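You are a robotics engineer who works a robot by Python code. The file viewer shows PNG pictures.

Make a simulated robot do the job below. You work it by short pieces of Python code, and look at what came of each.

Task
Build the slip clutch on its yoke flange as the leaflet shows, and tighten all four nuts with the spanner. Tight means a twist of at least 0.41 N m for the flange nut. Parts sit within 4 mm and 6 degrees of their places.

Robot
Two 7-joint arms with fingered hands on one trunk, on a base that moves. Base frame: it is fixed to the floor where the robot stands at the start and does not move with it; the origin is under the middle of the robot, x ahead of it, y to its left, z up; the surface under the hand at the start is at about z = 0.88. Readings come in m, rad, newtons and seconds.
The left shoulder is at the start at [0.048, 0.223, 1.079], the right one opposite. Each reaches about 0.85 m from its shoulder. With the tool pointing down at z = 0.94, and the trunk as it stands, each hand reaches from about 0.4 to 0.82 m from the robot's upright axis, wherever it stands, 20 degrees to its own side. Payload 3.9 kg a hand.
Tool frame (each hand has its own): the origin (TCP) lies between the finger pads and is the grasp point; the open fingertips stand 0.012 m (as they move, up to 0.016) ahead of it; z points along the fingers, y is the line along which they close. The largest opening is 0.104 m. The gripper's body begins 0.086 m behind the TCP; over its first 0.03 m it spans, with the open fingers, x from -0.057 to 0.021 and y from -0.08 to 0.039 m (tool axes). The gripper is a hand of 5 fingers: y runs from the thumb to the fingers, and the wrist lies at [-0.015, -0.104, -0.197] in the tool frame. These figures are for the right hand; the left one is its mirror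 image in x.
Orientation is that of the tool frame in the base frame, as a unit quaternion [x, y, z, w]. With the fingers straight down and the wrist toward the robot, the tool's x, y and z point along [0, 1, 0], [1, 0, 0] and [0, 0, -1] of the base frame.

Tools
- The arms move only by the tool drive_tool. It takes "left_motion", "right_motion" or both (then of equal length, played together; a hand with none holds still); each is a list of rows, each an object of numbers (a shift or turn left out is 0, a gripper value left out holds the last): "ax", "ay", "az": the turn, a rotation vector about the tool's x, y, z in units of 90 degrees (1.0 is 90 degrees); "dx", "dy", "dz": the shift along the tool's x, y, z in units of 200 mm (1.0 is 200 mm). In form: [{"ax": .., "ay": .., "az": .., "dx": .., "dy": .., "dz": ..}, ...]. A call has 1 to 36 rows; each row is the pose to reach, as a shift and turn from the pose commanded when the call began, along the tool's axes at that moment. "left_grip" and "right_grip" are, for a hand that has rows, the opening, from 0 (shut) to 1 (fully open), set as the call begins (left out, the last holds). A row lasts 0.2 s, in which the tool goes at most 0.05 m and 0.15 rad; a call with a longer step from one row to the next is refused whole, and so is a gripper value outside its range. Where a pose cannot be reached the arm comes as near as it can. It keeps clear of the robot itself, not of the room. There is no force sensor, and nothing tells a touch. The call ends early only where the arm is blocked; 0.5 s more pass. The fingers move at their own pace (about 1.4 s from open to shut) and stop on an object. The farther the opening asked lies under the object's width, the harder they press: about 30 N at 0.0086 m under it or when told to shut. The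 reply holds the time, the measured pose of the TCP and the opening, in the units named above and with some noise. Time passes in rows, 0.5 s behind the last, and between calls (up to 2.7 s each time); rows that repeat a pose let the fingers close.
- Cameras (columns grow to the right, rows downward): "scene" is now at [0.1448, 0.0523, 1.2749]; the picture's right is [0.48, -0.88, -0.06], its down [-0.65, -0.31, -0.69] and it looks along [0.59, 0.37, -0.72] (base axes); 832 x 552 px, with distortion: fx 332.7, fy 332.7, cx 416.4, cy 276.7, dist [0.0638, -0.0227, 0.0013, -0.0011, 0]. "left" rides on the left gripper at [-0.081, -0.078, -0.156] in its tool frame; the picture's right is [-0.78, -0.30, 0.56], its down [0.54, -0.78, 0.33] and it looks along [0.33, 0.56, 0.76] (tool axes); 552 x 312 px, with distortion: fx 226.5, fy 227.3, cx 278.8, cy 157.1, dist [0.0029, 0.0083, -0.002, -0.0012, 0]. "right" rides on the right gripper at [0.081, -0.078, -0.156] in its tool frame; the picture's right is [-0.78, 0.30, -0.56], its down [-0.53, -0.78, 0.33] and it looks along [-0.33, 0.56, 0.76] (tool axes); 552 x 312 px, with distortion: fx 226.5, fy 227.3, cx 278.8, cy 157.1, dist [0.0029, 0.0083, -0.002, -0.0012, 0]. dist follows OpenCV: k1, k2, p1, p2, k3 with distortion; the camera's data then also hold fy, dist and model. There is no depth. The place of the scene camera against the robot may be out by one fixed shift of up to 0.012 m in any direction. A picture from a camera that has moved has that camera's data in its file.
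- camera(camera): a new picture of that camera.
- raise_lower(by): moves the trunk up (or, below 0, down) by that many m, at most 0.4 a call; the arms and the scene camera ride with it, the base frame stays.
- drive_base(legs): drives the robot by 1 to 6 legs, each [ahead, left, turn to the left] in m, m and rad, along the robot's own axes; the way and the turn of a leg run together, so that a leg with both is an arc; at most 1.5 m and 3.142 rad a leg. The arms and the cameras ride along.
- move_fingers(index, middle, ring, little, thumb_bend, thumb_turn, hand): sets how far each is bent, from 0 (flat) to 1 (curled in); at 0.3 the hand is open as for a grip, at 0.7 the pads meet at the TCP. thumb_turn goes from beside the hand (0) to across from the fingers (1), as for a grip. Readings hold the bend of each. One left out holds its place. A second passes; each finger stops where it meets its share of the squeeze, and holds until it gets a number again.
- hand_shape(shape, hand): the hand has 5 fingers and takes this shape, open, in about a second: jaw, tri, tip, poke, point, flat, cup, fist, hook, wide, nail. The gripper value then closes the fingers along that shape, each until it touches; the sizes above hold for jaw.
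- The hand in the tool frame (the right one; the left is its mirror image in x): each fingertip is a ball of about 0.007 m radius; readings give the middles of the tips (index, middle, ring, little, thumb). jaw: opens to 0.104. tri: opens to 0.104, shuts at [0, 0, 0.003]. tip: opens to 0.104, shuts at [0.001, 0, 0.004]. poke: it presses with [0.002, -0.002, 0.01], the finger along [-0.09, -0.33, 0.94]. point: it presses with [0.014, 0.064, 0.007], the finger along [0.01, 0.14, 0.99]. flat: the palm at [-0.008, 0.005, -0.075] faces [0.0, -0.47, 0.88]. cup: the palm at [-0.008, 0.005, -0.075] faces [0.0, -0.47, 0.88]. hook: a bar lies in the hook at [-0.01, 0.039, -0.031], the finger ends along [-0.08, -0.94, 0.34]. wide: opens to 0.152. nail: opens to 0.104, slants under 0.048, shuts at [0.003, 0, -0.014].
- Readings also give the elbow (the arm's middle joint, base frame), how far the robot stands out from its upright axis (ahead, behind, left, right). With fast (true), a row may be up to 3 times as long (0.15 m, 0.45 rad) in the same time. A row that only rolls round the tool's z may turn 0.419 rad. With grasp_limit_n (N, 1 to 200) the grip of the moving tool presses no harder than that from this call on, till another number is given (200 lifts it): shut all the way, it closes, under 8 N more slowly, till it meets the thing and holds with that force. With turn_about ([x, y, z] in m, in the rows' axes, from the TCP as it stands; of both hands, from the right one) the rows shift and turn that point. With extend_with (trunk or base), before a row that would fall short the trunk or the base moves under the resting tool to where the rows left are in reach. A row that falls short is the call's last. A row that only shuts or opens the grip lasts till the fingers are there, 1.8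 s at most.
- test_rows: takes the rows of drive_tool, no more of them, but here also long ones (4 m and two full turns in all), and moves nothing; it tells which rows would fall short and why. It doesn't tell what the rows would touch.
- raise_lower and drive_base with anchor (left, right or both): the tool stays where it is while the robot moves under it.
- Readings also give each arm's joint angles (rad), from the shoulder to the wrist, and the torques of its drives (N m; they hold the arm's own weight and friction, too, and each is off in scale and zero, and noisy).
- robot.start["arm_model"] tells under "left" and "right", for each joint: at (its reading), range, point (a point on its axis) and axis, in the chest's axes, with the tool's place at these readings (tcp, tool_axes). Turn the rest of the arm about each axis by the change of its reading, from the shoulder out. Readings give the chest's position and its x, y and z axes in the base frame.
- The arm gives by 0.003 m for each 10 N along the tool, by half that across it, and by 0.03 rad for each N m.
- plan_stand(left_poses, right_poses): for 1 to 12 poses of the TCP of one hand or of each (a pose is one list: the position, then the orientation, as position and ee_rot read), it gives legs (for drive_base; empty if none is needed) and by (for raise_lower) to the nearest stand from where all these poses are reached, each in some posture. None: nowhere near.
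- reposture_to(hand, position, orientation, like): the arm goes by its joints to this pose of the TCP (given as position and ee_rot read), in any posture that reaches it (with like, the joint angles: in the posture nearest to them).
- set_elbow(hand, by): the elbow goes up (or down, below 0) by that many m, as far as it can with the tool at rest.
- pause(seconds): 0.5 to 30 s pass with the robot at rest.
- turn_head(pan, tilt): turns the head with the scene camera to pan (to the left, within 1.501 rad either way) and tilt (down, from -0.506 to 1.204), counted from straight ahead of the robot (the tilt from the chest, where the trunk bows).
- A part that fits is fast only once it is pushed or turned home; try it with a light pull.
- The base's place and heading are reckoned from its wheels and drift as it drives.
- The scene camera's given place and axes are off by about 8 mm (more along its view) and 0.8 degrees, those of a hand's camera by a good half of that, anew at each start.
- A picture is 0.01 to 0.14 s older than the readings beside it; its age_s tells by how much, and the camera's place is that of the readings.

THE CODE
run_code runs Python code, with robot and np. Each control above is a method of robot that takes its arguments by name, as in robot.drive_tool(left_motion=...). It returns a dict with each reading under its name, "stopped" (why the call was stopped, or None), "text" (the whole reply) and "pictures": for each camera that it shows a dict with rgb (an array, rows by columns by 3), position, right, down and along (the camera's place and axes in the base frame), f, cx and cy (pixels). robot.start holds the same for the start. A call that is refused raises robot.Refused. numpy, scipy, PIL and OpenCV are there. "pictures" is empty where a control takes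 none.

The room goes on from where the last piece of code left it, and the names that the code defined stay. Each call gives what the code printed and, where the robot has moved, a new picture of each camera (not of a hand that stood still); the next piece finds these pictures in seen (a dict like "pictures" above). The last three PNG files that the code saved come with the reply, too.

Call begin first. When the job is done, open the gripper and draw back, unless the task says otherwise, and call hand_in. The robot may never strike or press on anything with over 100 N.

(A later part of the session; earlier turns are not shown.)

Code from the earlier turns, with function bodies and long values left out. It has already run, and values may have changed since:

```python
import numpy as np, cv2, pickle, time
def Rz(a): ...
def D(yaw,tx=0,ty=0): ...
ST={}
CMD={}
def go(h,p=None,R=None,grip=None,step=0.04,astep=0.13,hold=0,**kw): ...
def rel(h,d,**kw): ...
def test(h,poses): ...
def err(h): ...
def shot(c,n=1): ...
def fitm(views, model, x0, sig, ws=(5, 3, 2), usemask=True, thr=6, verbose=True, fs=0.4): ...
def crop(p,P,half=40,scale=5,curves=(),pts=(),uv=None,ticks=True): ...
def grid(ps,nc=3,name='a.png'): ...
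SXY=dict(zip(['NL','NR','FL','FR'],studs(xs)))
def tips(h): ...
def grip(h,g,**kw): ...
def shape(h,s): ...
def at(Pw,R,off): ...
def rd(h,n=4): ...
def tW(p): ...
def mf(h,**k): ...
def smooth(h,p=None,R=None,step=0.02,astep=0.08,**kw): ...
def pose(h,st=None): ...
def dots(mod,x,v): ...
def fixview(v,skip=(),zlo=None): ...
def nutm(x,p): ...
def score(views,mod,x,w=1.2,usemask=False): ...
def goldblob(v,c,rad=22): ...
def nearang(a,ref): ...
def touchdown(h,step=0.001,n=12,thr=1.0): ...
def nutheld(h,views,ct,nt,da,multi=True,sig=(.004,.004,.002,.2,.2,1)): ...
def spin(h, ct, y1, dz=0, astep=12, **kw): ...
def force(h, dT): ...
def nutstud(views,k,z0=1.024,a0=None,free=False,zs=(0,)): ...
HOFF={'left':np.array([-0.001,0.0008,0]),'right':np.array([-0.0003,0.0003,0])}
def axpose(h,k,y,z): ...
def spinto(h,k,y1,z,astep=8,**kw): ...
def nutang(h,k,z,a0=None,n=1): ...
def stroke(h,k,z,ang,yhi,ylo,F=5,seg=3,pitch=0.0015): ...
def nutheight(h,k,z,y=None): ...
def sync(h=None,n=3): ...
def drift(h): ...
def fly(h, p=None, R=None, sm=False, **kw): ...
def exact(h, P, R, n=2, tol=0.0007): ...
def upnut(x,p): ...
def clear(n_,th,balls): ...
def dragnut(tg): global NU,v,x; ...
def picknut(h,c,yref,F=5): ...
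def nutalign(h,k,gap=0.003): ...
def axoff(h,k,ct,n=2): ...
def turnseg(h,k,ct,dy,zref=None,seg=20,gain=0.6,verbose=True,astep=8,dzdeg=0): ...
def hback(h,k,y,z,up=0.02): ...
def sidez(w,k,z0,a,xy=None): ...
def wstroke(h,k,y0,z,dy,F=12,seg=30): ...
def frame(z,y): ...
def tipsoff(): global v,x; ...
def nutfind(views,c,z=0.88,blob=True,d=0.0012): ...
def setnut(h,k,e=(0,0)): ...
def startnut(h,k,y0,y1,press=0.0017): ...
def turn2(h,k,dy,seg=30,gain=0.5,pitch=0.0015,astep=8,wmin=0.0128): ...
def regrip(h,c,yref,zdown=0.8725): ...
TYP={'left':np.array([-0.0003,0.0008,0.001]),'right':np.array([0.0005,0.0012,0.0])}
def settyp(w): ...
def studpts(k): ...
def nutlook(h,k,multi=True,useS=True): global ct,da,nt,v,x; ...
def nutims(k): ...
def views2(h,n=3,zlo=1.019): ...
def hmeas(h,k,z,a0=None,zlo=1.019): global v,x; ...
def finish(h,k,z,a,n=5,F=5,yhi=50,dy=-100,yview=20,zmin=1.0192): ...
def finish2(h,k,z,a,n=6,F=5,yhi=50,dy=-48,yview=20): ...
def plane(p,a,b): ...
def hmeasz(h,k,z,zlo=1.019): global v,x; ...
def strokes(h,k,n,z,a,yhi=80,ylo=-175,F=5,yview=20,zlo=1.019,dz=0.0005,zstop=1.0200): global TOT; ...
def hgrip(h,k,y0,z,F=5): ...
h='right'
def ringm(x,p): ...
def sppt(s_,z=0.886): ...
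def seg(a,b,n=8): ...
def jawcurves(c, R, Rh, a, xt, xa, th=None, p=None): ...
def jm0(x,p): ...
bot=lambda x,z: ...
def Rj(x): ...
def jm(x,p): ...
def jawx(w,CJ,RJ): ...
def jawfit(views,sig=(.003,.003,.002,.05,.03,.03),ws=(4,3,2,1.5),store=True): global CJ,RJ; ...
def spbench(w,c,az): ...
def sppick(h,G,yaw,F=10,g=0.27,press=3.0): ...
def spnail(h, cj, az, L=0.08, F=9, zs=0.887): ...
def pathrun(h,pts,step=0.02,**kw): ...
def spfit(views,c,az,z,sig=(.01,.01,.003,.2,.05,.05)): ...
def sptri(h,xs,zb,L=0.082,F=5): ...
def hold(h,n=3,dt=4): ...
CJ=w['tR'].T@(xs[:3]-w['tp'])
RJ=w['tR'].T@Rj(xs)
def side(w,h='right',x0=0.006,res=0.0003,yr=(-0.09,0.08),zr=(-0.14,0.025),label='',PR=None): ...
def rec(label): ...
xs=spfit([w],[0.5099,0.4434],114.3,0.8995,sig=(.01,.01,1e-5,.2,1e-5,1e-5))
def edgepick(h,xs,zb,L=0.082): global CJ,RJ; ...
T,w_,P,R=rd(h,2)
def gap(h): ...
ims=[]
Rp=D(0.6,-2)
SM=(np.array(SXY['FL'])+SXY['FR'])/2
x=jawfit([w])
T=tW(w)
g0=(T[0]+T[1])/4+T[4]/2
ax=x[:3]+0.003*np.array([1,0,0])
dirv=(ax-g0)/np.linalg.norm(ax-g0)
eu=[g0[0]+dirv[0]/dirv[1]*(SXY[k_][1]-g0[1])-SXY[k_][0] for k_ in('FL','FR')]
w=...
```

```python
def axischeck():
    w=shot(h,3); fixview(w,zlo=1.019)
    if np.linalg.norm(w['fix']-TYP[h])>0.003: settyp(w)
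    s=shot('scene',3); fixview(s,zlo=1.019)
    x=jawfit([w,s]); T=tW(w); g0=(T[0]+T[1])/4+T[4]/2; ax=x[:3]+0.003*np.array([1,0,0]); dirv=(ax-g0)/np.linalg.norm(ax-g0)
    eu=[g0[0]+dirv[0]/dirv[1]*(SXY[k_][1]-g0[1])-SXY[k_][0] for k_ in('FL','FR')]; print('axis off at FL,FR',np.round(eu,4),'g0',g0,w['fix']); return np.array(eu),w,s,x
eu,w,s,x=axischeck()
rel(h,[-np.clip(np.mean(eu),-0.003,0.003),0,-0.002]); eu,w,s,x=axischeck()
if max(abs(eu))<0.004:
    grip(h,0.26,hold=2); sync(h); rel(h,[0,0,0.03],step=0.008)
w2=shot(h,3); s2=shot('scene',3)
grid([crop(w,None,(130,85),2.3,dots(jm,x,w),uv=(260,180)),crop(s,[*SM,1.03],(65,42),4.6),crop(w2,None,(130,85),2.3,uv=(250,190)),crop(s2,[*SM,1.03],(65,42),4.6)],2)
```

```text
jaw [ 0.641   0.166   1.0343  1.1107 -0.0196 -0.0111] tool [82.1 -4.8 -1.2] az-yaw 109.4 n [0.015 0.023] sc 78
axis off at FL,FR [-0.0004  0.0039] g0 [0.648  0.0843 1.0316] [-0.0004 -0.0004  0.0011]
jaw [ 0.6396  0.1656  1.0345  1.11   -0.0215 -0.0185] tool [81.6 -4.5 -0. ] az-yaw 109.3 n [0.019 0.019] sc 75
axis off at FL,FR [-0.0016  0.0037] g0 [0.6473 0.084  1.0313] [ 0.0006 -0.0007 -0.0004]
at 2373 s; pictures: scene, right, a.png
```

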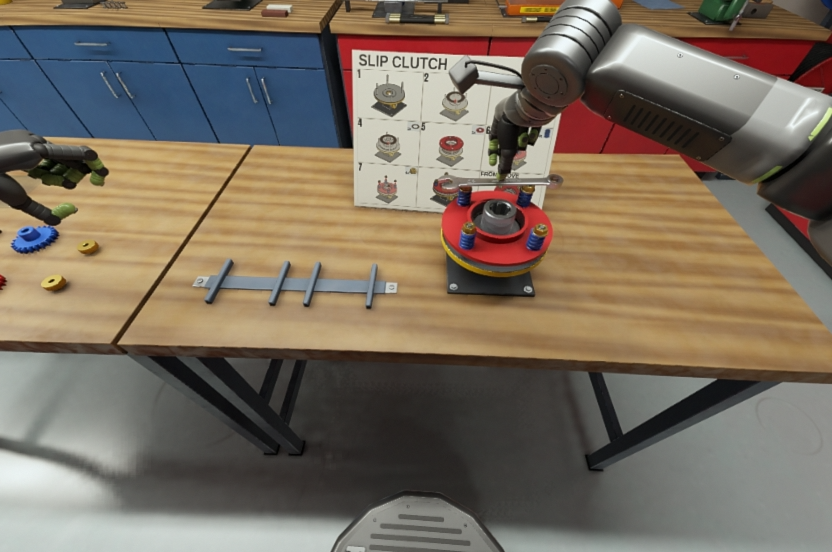

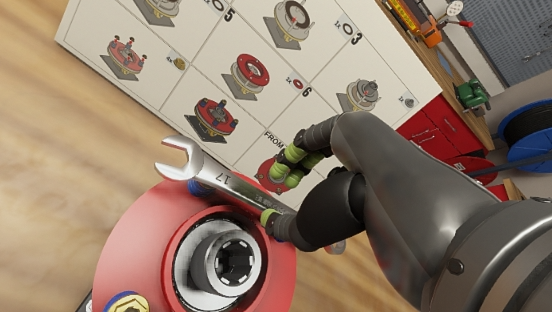

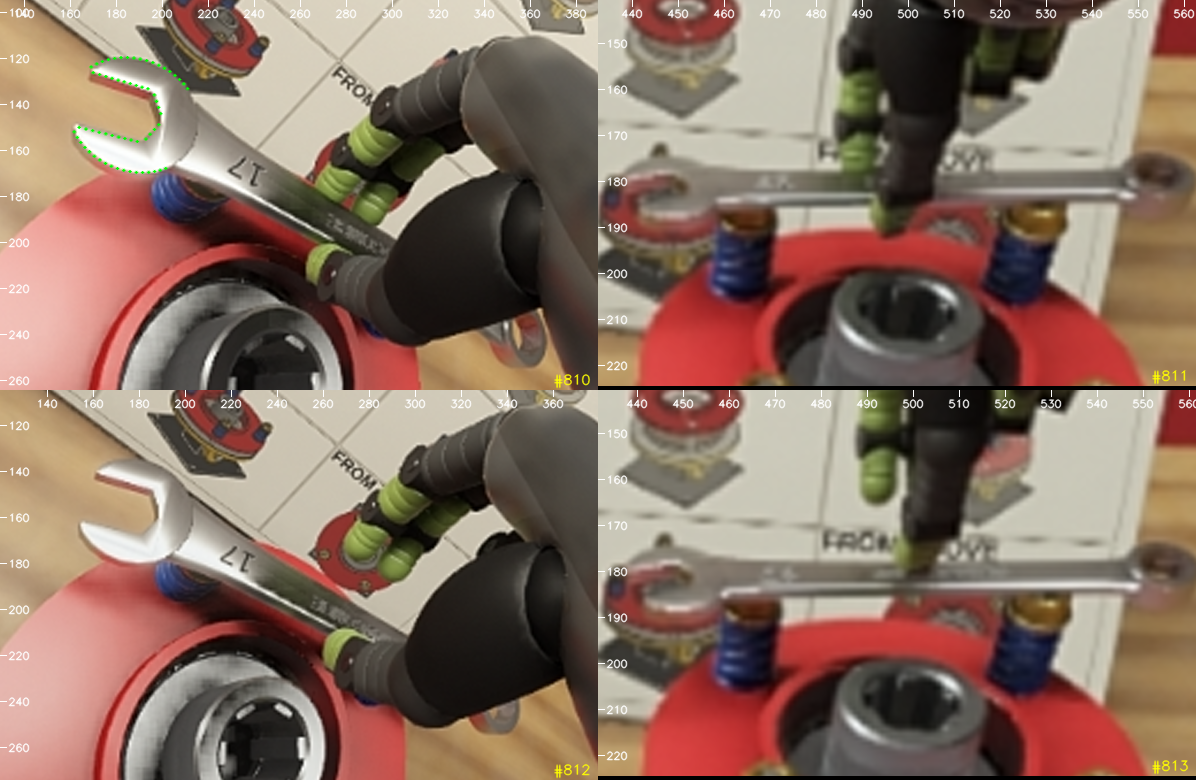

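```python
fly(h,[0.66,0.04,1.10],D(15),step=0.02); w=shot(h,4); print(fixview(w,zlo=1.019))
fly(h,[0.68,0.07,1.12],D(0),step=0.02); shape(h,'jaw'); grip(h,0.9,hold=1); shape(h,'hook'); grip(h,0.7,hold=2,grasp_limit_n=15); print((rd(h,3)[0]*1000).round(0))
fly('left',[0.66,0.33,1.07],D(-65,-40),step=0.03); l1=shot('left',4); print(fixview(l1,zlo=1.019)); s=shot('scene',4); print(fixview(s,zlo=1.019))
xs=spfit([w,l1,s],[0.64,0.1655],111,1.035)
rc=xs[:3]+0.1835*np.array([np.sin(np.radians(xs[3]*100-107.6)),-np.cos(np.radians(xs[3]*100-107.6)),0])+[0,0,0.002]
xr=fitm([w,l1,s],ringm,[*rc,0,0,0.0135,0.0096],[.005,.005,.003,1e-5,1e-5,1e-6,1e-6],ws=(4,3,2),usemask=False)
grid([crop(p_,[*SM,1.03],(hf*1.5,hf),200/hf,dots(jm,xs,p_)+dots(ringm,xr,p_)) for p_,hf in((w,90),(l1,80),(s,46))],2)
```

```text
[0.5 0.3 2.7]
[[  7.  18. -26.]
 [-11.  20. -21.]
 [-28.  15. -25.]
 [-45.   9. -37.]
 [ 50.  49. -42.]]
[ 0.2 -0.4 -1.6]
[ 1.3  0.2 -0.3]
spanner [ 0.6386  0.1653  1.0344  1.1198 -0.0235 -0.066 ] sc 100
fit [ 0.6509 -0.0161  1.039   0.      0.      0.0135  0.0096] n 171 med 0.40 in 0.68
Traceback (most recent call last):
  File "code189", line 7, in <module>
    grid([crop(p_,[*SM,1.03],(hf*1.5,hf),200/hf,dots(jm,xs,p_)+dots(ringm,xr,p_)) for p_,hf in((w,90),(l1,80),(s,46))],2)
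          ~~~~^^^^^^^^^^^^^^^^^^^^^^^^^^^^^^^^^^^^^^^^^^^^^^^^^^^^^^^^^^^^^^^^^^^
TypeError: 'numpy.float64' object cannot be interpreted as an integer
at 2383 s; pictures: scene, right, left
```

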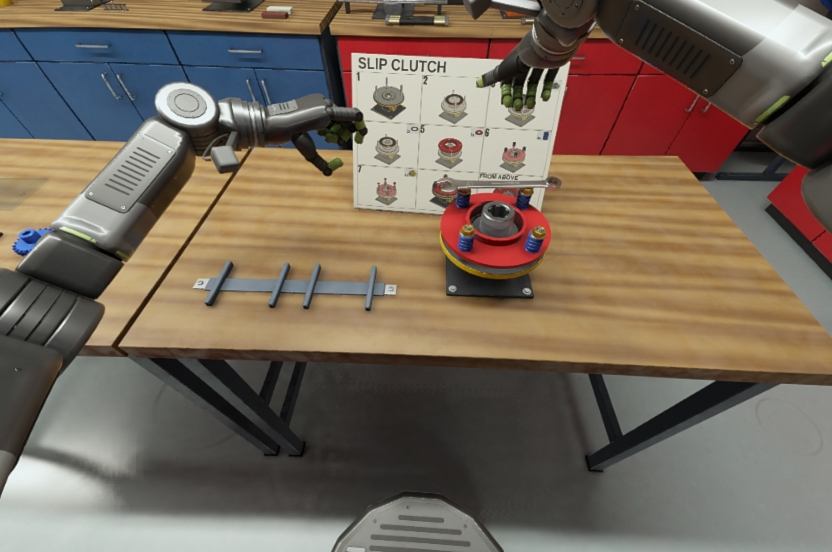

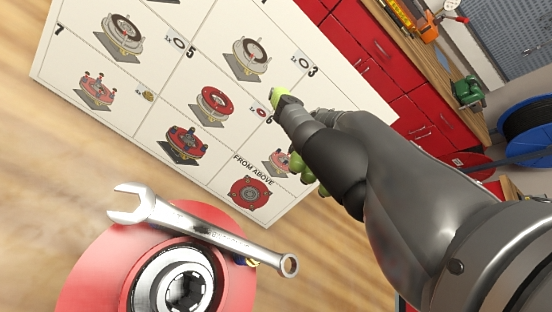

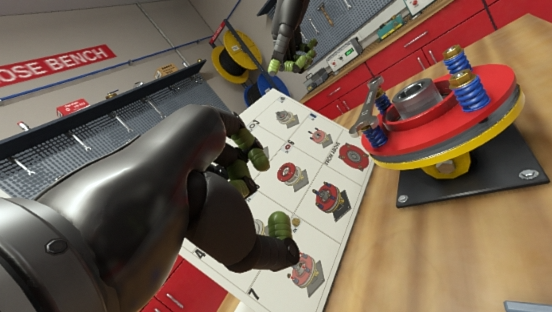

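```python
def basis(d,y):
    e1=np.array(d,float)/np.linalg.norm(d); e2=np.array(y,float)-e1*(e1@y); e2/=np.linalg.norm(e2); return np.c_[e1,e2,np.cross(e1,e2)]
A_=np.array([7,25,-38.])/1000; B_=np.array([-44,17,-51.])/1000; Et=basis(A_-B_,np.array([0,1.,0])); C_=A_+(A_-B_)*(-18/51)
hd=np.array([0.6416-0.6509,0.1655+0.0161,0]); Ew=basis(hd,np.array([1.,0,0])); Rh=Ew@Et.T; CM=np.array([0.6458,0.0835,1.032])
T=rd(h,4)[0]; print('tips along,lateral,down (mm)\n',((T-C_)@Et*1000).round(1))
Ph=CM+HOFF[h]+[0,0,0.0005]-Rh@C_; E2=Ew[:,1]
fly(h,Ph+E2*0.034+[0,0,0.06],Rh,step=0.02); go(h,Ph+E2*0.034+[0,0,0.015],Rh,step=0.008); go(h,Ph+E2*0.034,Rh,step=0.005); print(exact(h,Ph+E2*0.034,Rh,2))
def look3(P,name='a.png'):
    w=shot('right',3); l1=shot('left',3); s=shot('scene',3)
    grid([crop(w,None,(150,100),2,uv=(240,150)),crop(l1,P,(60,40),5),crop(s,P,(66,44),4.5)],3,name); return w,l1,s
w,l1,s=look3(CM); print(((tW(w)-CM)@Ew*1000).round(1))
```

```text
tips along,lateral,down (mm)
 [[ 20.8  -7.8  12. ]
 [  5.3  -3.1  21.2]
 [-13.3  -5.5  21.2]
 [-33.2  -8.1  13.5]
 [ 60.9  17.6 -13.9]]
[0.8 0.8 0.4]
[[ 20.2  25.2  12. ]
 [  4.7  29.7  21.3]
 [-13.9  27.2  21.2]
 [-33.8  24.6  13.6]
 [ 60.8  50.  -14.1]]
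at 2388 s; pictures: scene, right, a.png
```

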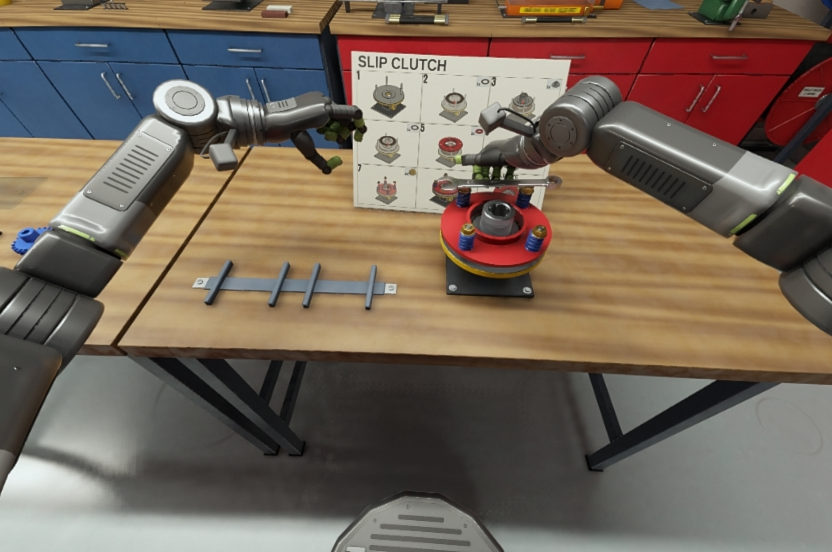

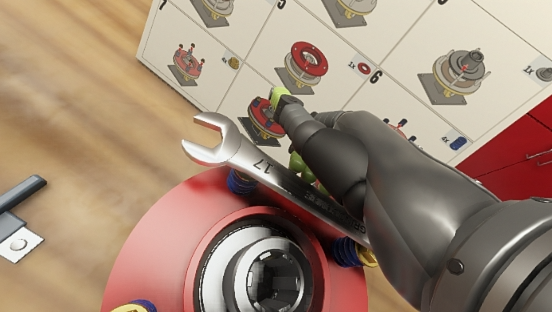

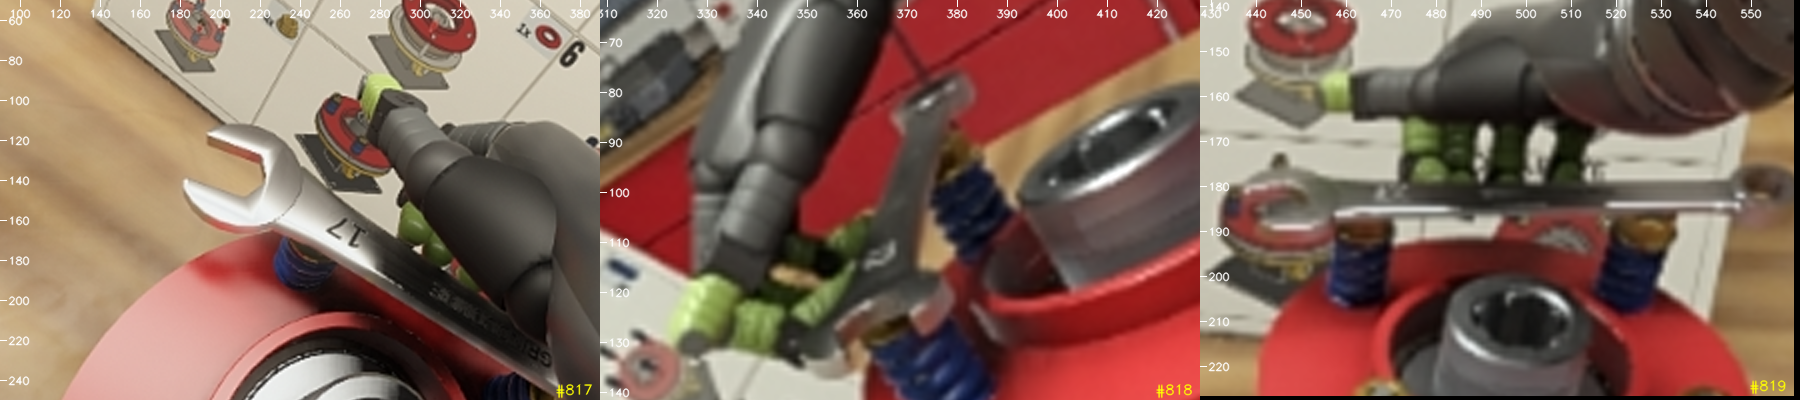

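```python
ims=[]
for lat in(0.018,0.008,0.002):
    go(h,Ph+E2*lat+[0,0,-0.0012],Rh,step=0.004); l1=shot('left',2); s=shot('scene',2); ims+=[crop(l1,CM,(60,40),4.5),crop(s,CM,(66,44),4.1)]; print(err(h)[0].round(1),((tW(shot(h,1))-CM)@Ew*1000).round(0)[:4].tolist())
grid(ims[0::2]+ims[1::2],3)
```

```text
[ 0.9 -0.5  1.5] [[21.0, 11.0, 11.0], [5.0, 15.0, 20.0], [-14.0, 13.0, 20.0], [-33.0, 11.0, 13.0]]
[ 1.5  1.  -1.2] [[22.0, 1.0, 14.0], [7.0, 6.0, 23.0], [-12.0, 4.0, 23.0], [-32.0, 1.0, 15.0]]
[0.5 1.6 0.2] [[23.0, -6.0, 13.0], [7.0, -1.0, 22.0], [-11.0, -3.0, 22.0], [-31.0, -6.0, 14.0]]
at 2391 s; pictures: scene, right, a.png
```

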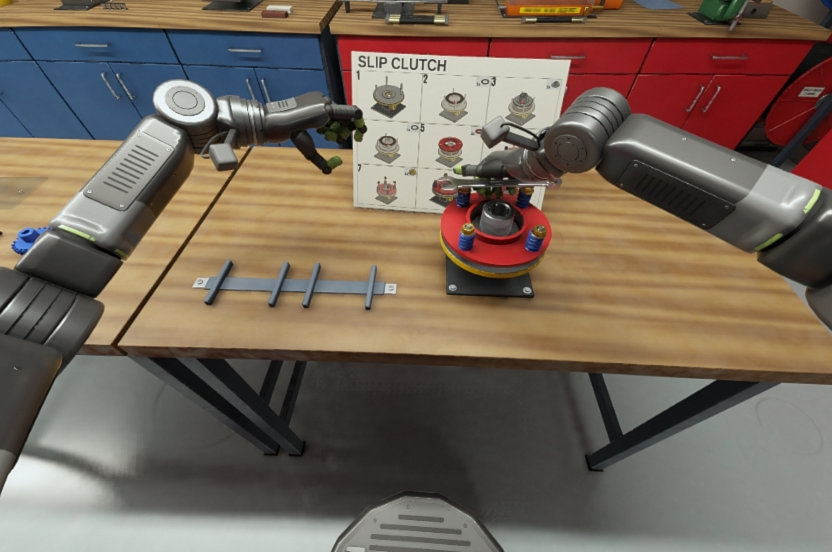

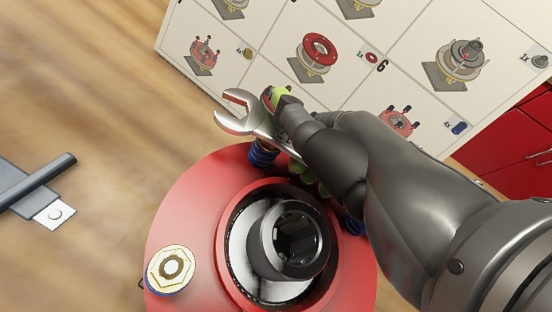

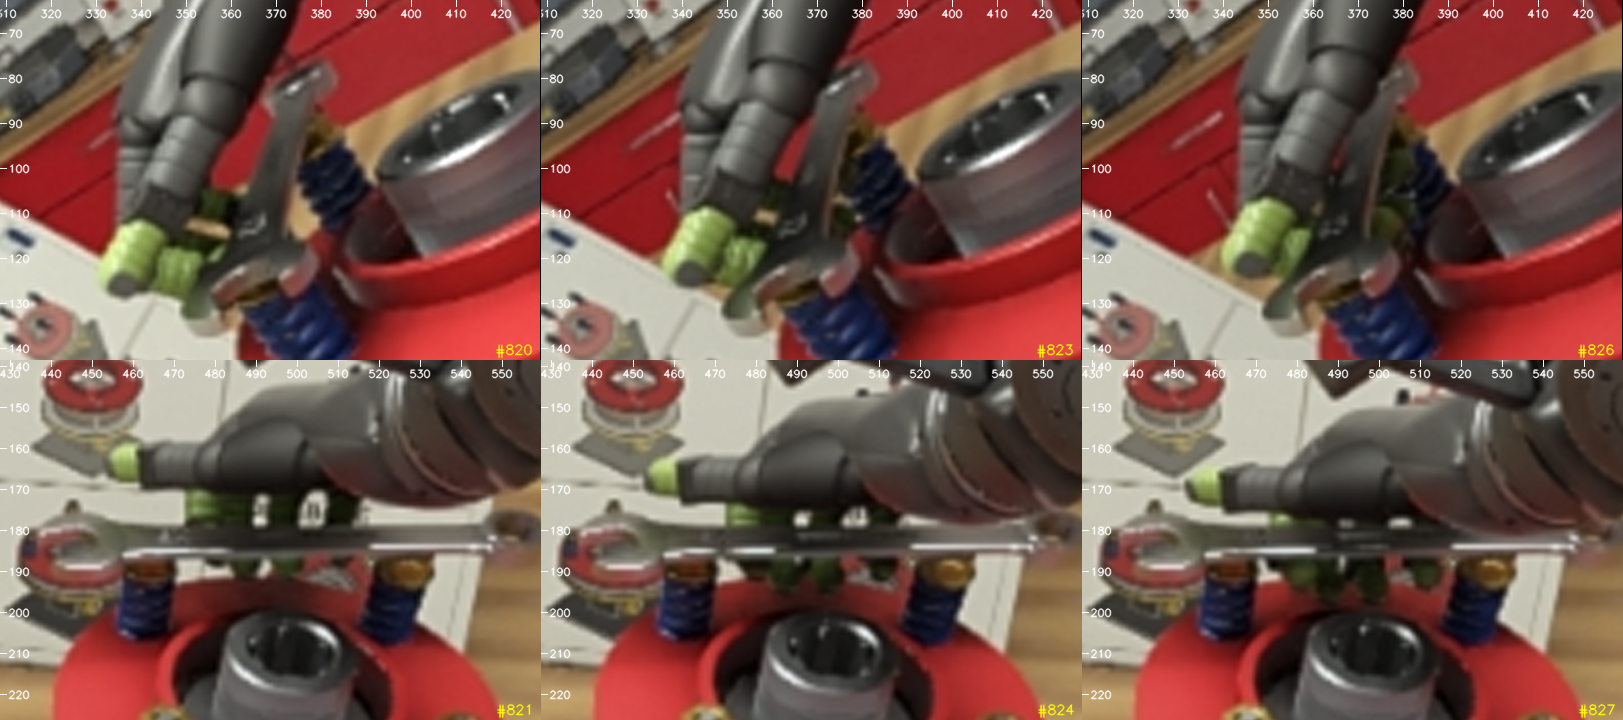

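```python
rel(h,list(-E2*0.002)); ims=[]
def rec3(label=''):
    w=shot(h,2); l1=shot('left',2); s=shot('scene',2); T=rd(h,2)[0]; print(label,(T*1000).round(0).astype(int).tolist()); P=pose(h)[0]+pose(h)[1]@C_
    ims.append([crop(w,None,(70,50),3.4,uv=(265,125)),crop(l1,P,(56,40),4.25),crop(s,P,(70,50),3.4)]); return w,l1,s
def show3(): grid([im[j] for j in range(3) for im in ims],len(ims))
for g in(0.58,0.46,0.34):
    grip(h,g,hold=1,grasp_limit_n=8); w,l1,s=rec3(g)
show3()
```

```text
0.58 [[7, 14, -30], [-10, 15, -24], [-28, 11, -29], [-45, 7, -41], [42, 51, -43]]
0.46 [[6, 13, -30], [-10, 15, -26], [-28, 10, -30], [-45, 6, -43], [44, 51, -43]]
0.34 [[6, 13, -30], [-10, 13, -27], [-28, 10, -31], [-45, 6, -43], [44, 51, -43]]
at 2394 s; pictures: scene, right, a.png
```

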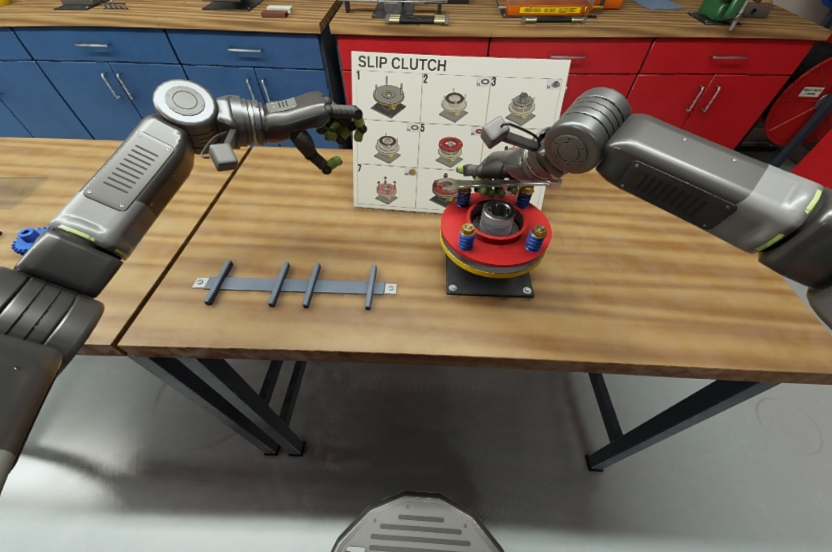

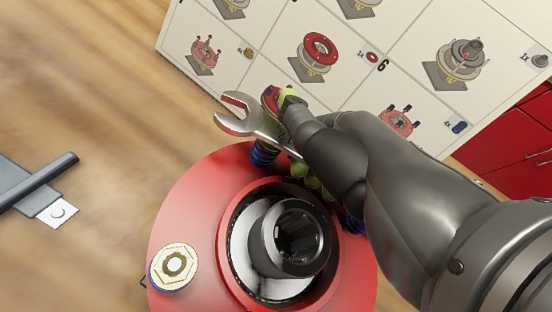

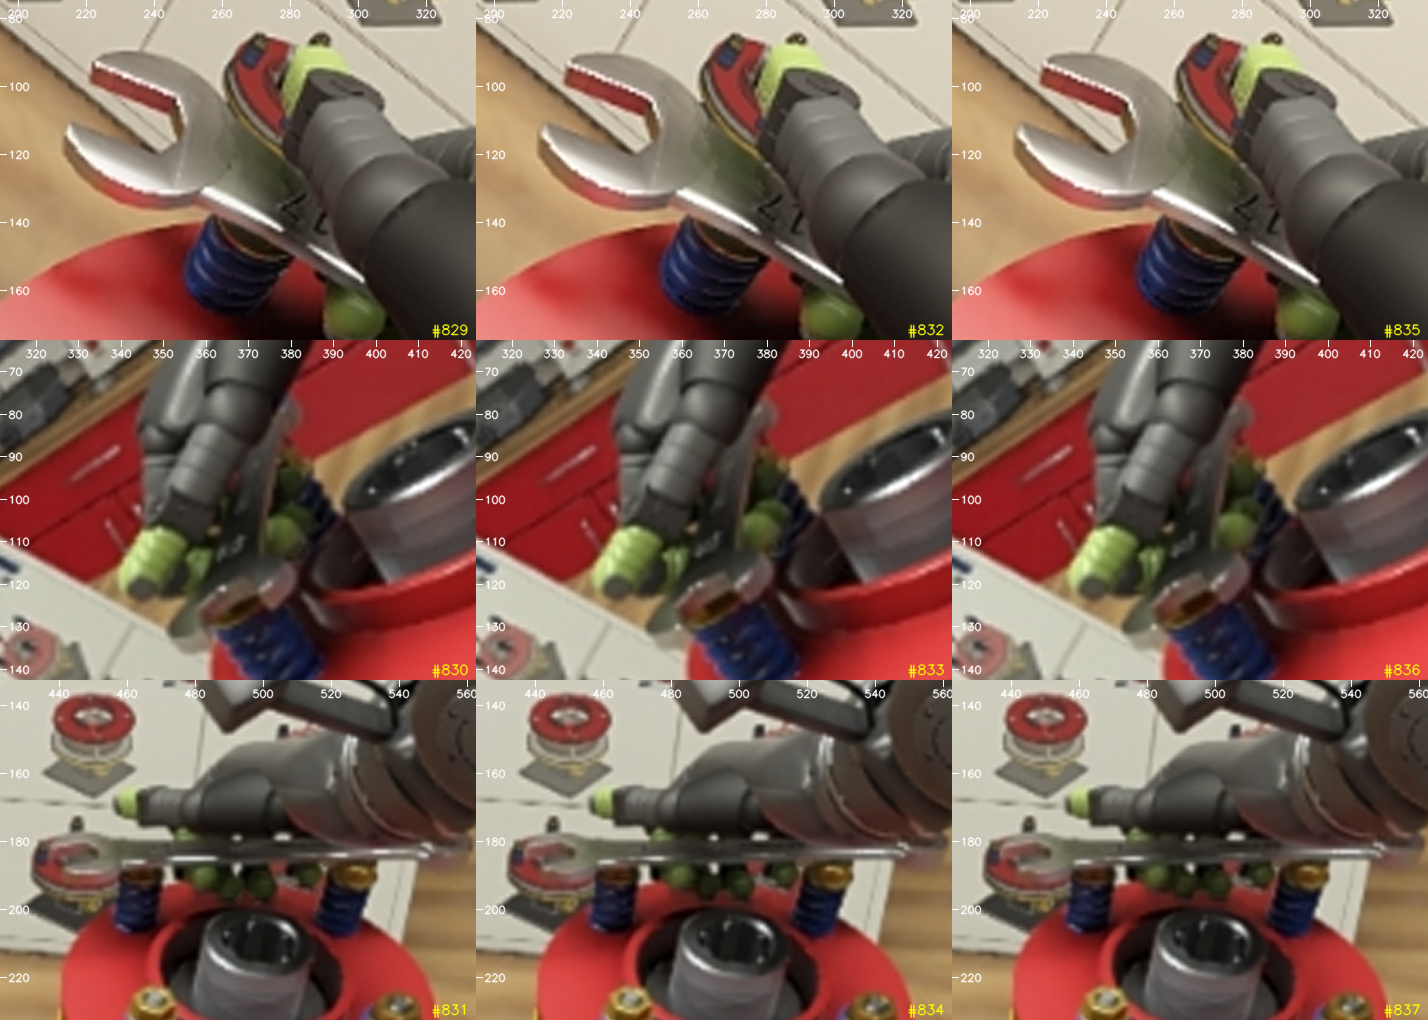

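```python
ims=[]
for g in(0.42,0.32,0.22):
    grip(h,g,hold=3,grasp_limit_n=20); w,l1,s=rec3(g)
show3()
```

```text
0.42 [[7, 11, -32], [-10, 10, -31], [-28, 9, -35], [-44, 4, -45], [40, 52, -43]]
0.32 [[7, 9, -35], [-11, 10, -34], [-28, 6, -36], [-44, 3, -46], [39, 52, -42]]
0.22 [[7, 6, -38], [-10, 4, -36], [-27, 6, -38], [-44, 1, -47], [39, 52, -42]]
at 2397 s; pictures: scene, right, a.png
```

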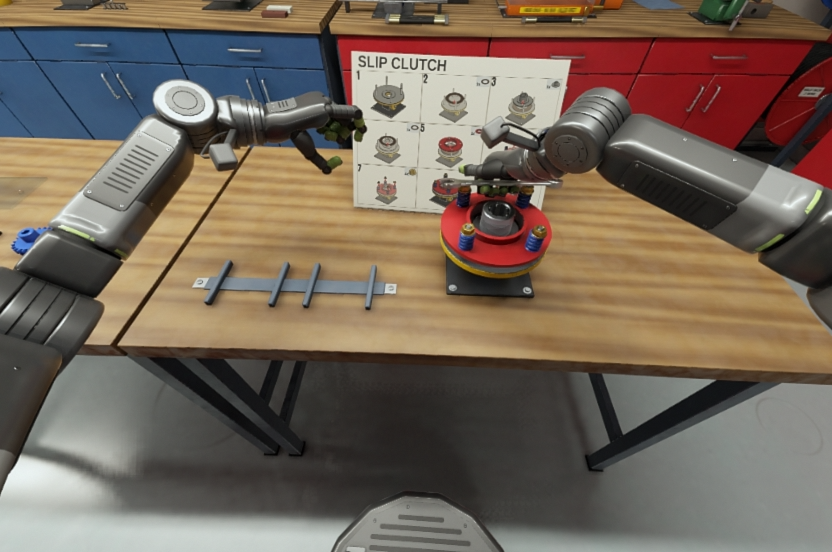

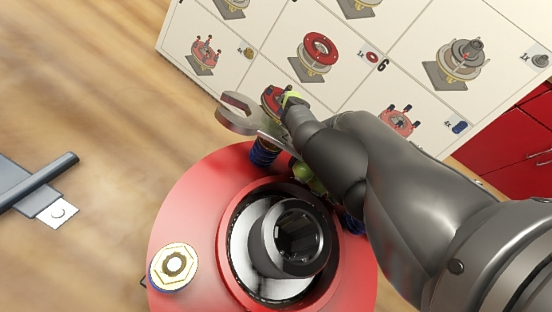

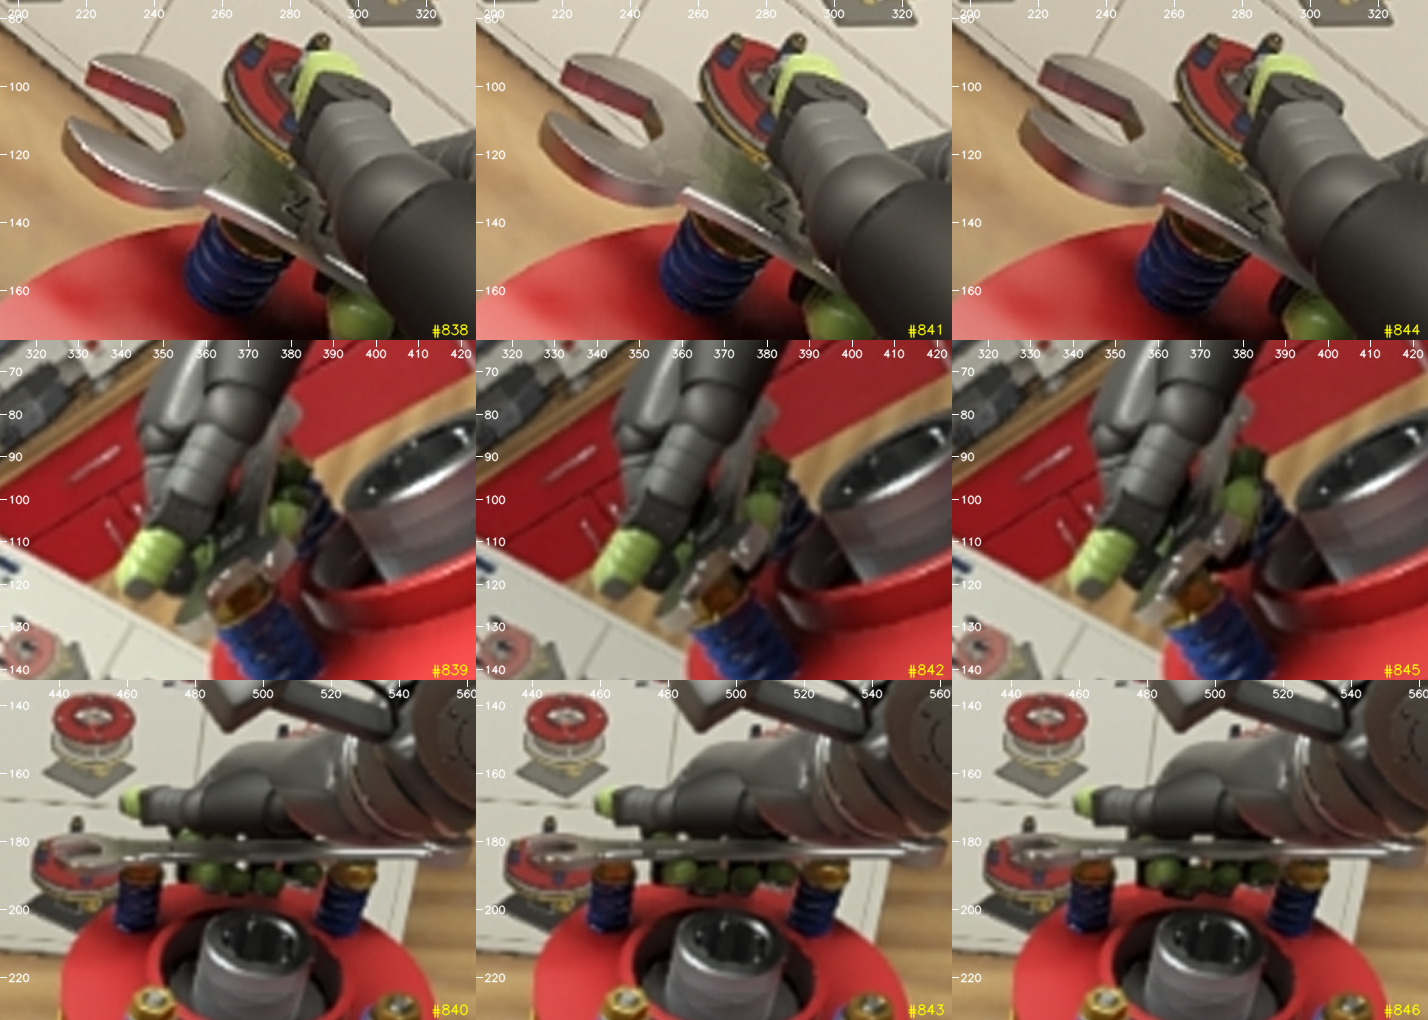

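```python
ims=[]
for g in(0.45,0.68):
    grip(h,g,hold=2); w,l1,s=rec3(g)
for p_ in(w,l1,s): print(fixview(p_,zlo=1.019))
if np.linalg.norm(w['fix']-TYP[h])>0.003: settyp(w)
xs=spfit([w,l1,s],[0.6386,0.1653],112,1.0344,sig=(.01,.01,.003,.2,.1,.2)); print(((tW(w)-CM)@Ew*1000).round(0)[:4].tolist())
ims.append([crop(w,None,(70,50),3.4,dots(jm,xs,w),uv=(265,125)),crop(l1,xs[:3],(56,40),4.25,dots(jm,xs,l1)),crop(s,CM,(70,50),3.4,dots(jm,xs,s)+dots(ringm,xr,s))]); show3()
```

```text
0.45 [[8, 10, -36], [-10, 11, -31], [-28, 7, -36], [-44, 2, -47], [48, 49, -43]]
0.68 [[7, 18, -25], [-10, 19, -21], [-28, 16, -26], [-45, 9, -40], [49, 49, -41]]
[-0.8 -0.9  0.4]
[ 0.4  0.6 -0.1]
[ 2.1 -0.3 -0.9]
spanner [ 0.6409  0.1672  1.0363  1.1188  0.0071 -0.0198] sc 85
[[22.0, -7.0, 13.0], [6.0, -4.0, 21.0], [-12.0, -4.0, 20.0], [-33.0, -8.0, 11.0]]
at 2399 s; pictures: scene, right, a.png
```

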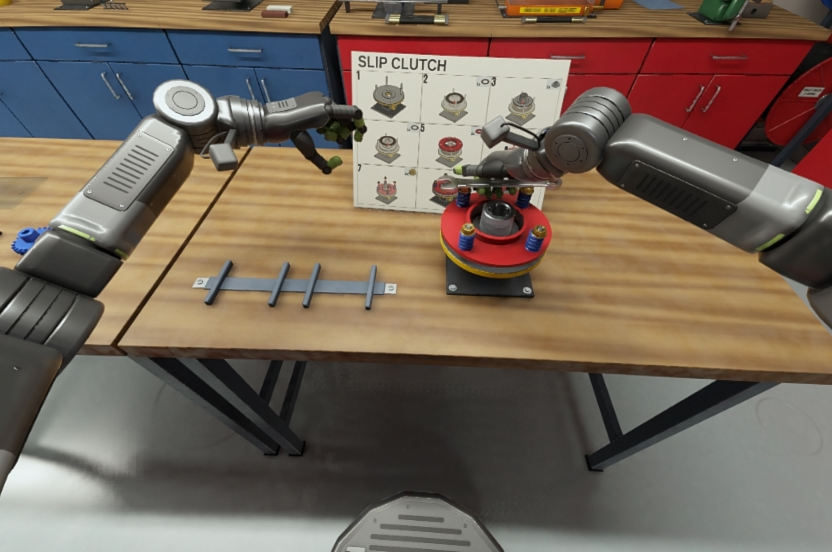

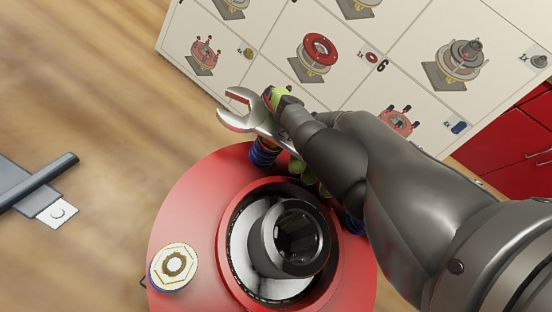

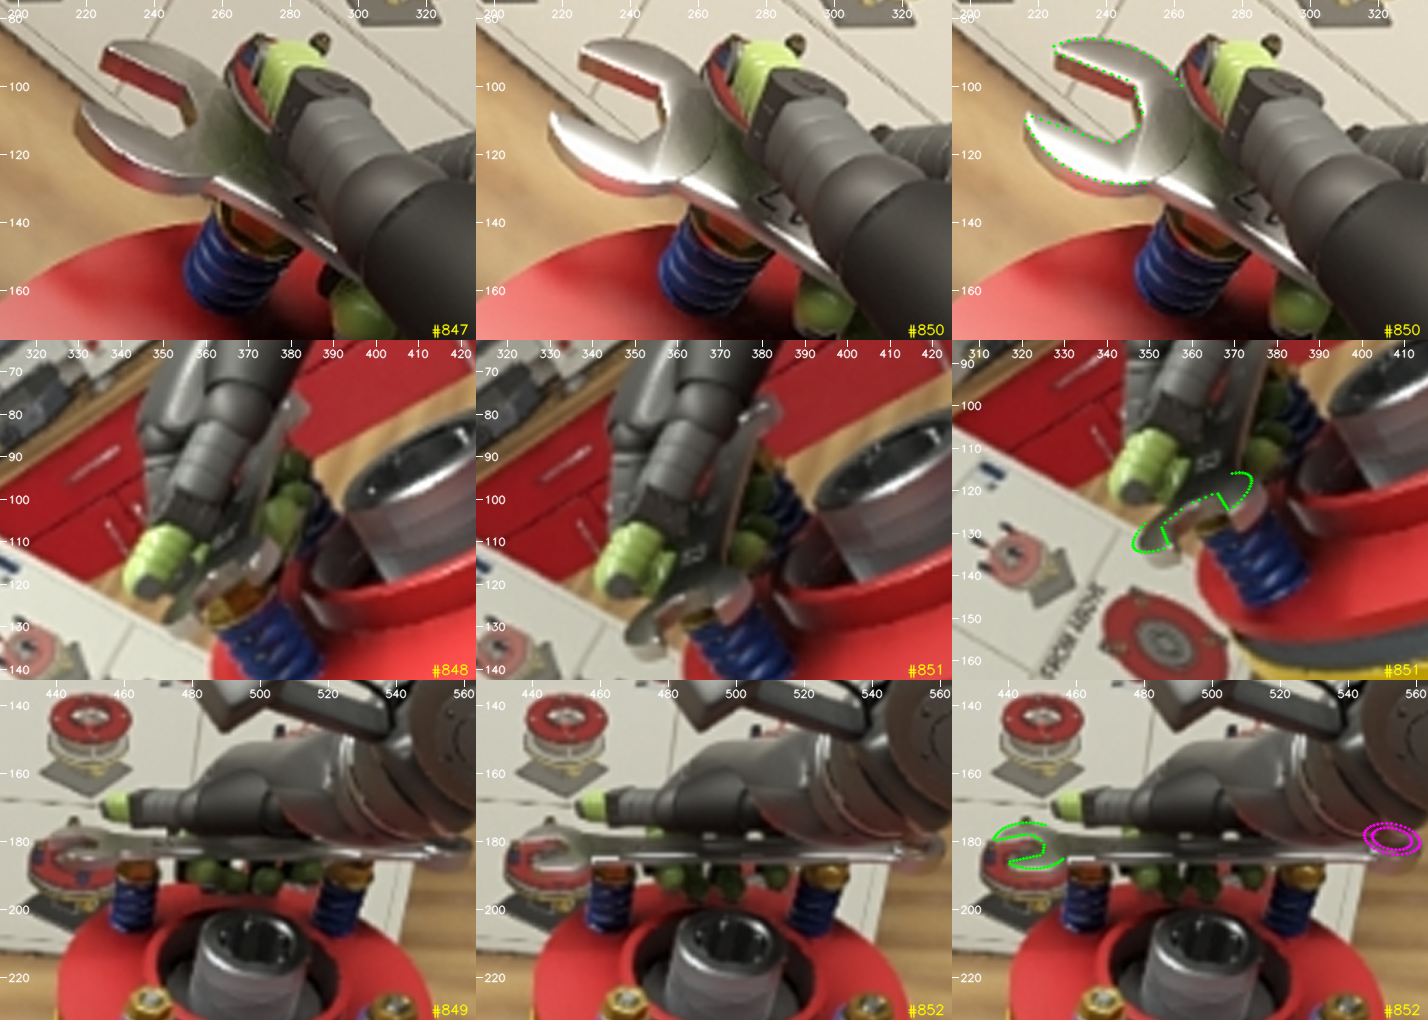

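```python
import inspect
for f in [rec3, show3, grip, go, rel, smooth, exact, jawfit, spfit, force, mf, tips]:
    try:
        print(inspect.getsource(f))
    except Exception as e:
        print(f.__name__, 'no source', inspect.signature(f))
print(Ph, Rh, xs, CM)
print(err('right'))
```

```text
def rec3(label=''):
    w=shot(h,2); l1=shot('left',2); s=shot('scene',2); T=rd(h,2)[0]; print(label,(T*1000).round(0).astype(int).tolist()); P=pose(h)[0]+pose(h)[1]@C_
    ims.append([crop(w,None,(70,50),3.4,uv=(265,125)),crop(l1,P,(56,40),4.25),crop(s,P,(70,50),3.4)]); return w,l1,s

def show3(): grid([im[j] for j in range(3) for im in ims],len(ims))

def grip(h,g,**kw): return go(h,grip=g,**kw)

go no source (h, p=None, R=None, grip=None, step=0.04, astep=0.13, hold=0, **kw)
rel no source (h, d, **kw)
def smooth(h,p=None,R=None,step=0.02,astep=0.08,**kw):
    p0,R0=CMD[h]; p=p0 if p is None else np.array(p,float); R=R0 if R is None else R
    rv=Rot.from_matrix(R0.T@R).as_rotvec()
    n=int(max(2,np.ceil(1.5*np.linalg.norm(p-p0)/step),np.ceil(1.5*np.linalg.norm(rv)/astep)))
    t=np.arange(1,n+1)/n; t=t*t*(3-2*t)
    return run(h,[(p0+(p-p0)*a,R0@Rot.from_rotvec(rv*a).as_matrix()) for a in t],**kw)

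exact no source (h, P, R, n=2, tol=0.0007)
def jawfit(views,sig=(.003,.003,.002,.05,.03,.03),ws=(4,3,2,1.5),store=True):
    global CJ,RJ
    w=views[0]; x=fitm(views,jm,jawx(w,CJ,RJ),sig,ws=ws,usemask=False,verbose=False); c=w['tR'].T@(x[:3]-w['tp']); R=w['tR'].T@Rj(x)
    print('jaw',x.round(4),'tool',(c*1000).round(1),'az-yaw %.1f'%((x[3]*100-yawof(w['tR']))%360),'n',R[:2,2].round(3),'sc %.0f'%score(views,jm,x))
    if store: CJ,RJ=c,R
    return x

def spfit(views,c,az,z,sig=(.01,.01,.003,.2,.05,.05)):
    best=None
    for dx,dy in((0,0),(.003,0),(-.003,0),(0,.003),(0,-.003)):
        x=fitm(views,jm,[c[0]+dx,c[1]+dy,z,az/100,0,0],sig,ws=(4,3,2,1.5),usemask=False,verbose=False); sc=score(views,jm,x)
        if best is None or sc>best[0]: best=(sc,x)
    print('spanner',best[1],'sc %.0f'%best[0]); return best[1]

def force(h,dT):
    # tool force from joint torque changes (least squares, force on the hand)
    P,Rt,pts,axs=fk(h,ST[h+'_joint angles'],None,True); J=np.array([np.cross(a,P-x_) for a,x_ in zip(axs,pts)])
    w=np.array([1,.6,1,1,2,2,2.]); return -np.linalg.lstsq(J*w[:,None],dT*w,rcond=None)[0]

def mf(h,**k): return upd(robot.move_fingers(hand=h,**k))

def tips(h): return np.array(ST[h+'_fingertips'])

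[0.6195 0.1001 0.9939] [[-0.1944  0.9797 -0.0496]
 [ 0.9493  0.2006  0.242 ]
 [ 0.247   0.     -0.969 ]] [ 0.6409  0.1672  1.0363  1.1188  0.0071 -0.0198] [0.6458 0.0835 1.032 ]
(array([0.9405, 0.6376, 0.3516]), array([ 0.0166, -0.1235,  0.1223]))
at 2399 s; pictures: none, as the robot has not moved
```

```python
ims=[]
w,l1,s=rec3('now')
grid([w['rgb'],l1['rgb']],2,'a.png') if False else None
from PIL import Image
Image.fromarray(w['rgb']).resize((1104,624)).save('own.png')
Image.fromarray(l1['rgb']).resize((1104,624)).save('lft.png')
Image.fromarray(s['rgb']).save('scn.png')
print({k:(v if not isinstance(v,(list,tuple)) else np.round(v,3).tolist()) for k,v in ST.items() if 'right' in k})
print(A_,B_,C_,Et,Ew,E2)
```

```text
now [[7, 18, -25], [-10, 19, -21], [-28, 16, -26], [-45, 9, -40], [49, 49, -41]]
{'right_position': [0.562, 0.271, 0.993], 'right_ee_rot': [0.511, 0.85, 0.065, -0.106], 'right_width': 0.0273, 'right_shape': 'hook', 'right_bend': [0.75, 0.73, 0.74, 0.77, 0.75, 0.14], 'right_fingertips': [[0.007, 0.018, -0.025], [-0.01, 0.019, -0.021], [-0.028, 0.016, -0.026], [-0.045, 0.009, -0.04], [0.049, 0.049, -0.041]], 'right_joint angles': [1.421, 0.595, -1.354, 1.532, 1.141, -1.047, 0.845], 'right_joint torques': [17.61, -0.13, 6.73, 0.72, -0.41, 0.84, -0.11], 'right_elbow': [0.36, -0.106, 1.152], "right joints allow a turn about the tool's z of": [2.094, -1.571], 'stopped in row 3 (right hand)': 'the arm was blocked; the commanded pose is now the measured one'}
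[ 0.007  0.025 -0.038] [-0.044  0.017 -0.051] [-0.011   0.0222 -0.0426] [[ 0.958  -0.1456 -0.247 ]
 [ 0.1503  0.9886  0.    ]
 [ 0.2442 -0.0371  0.969 ]] [[-0.0511  0.9987  0.    ]
 [ 0.9987  0.0511  0.    ]
 [ 0.      0.     -1.    ]] [0.9987 0.0511 0.    ]
at 2399 s; pictures: own.png, lft.png, scn.png
```

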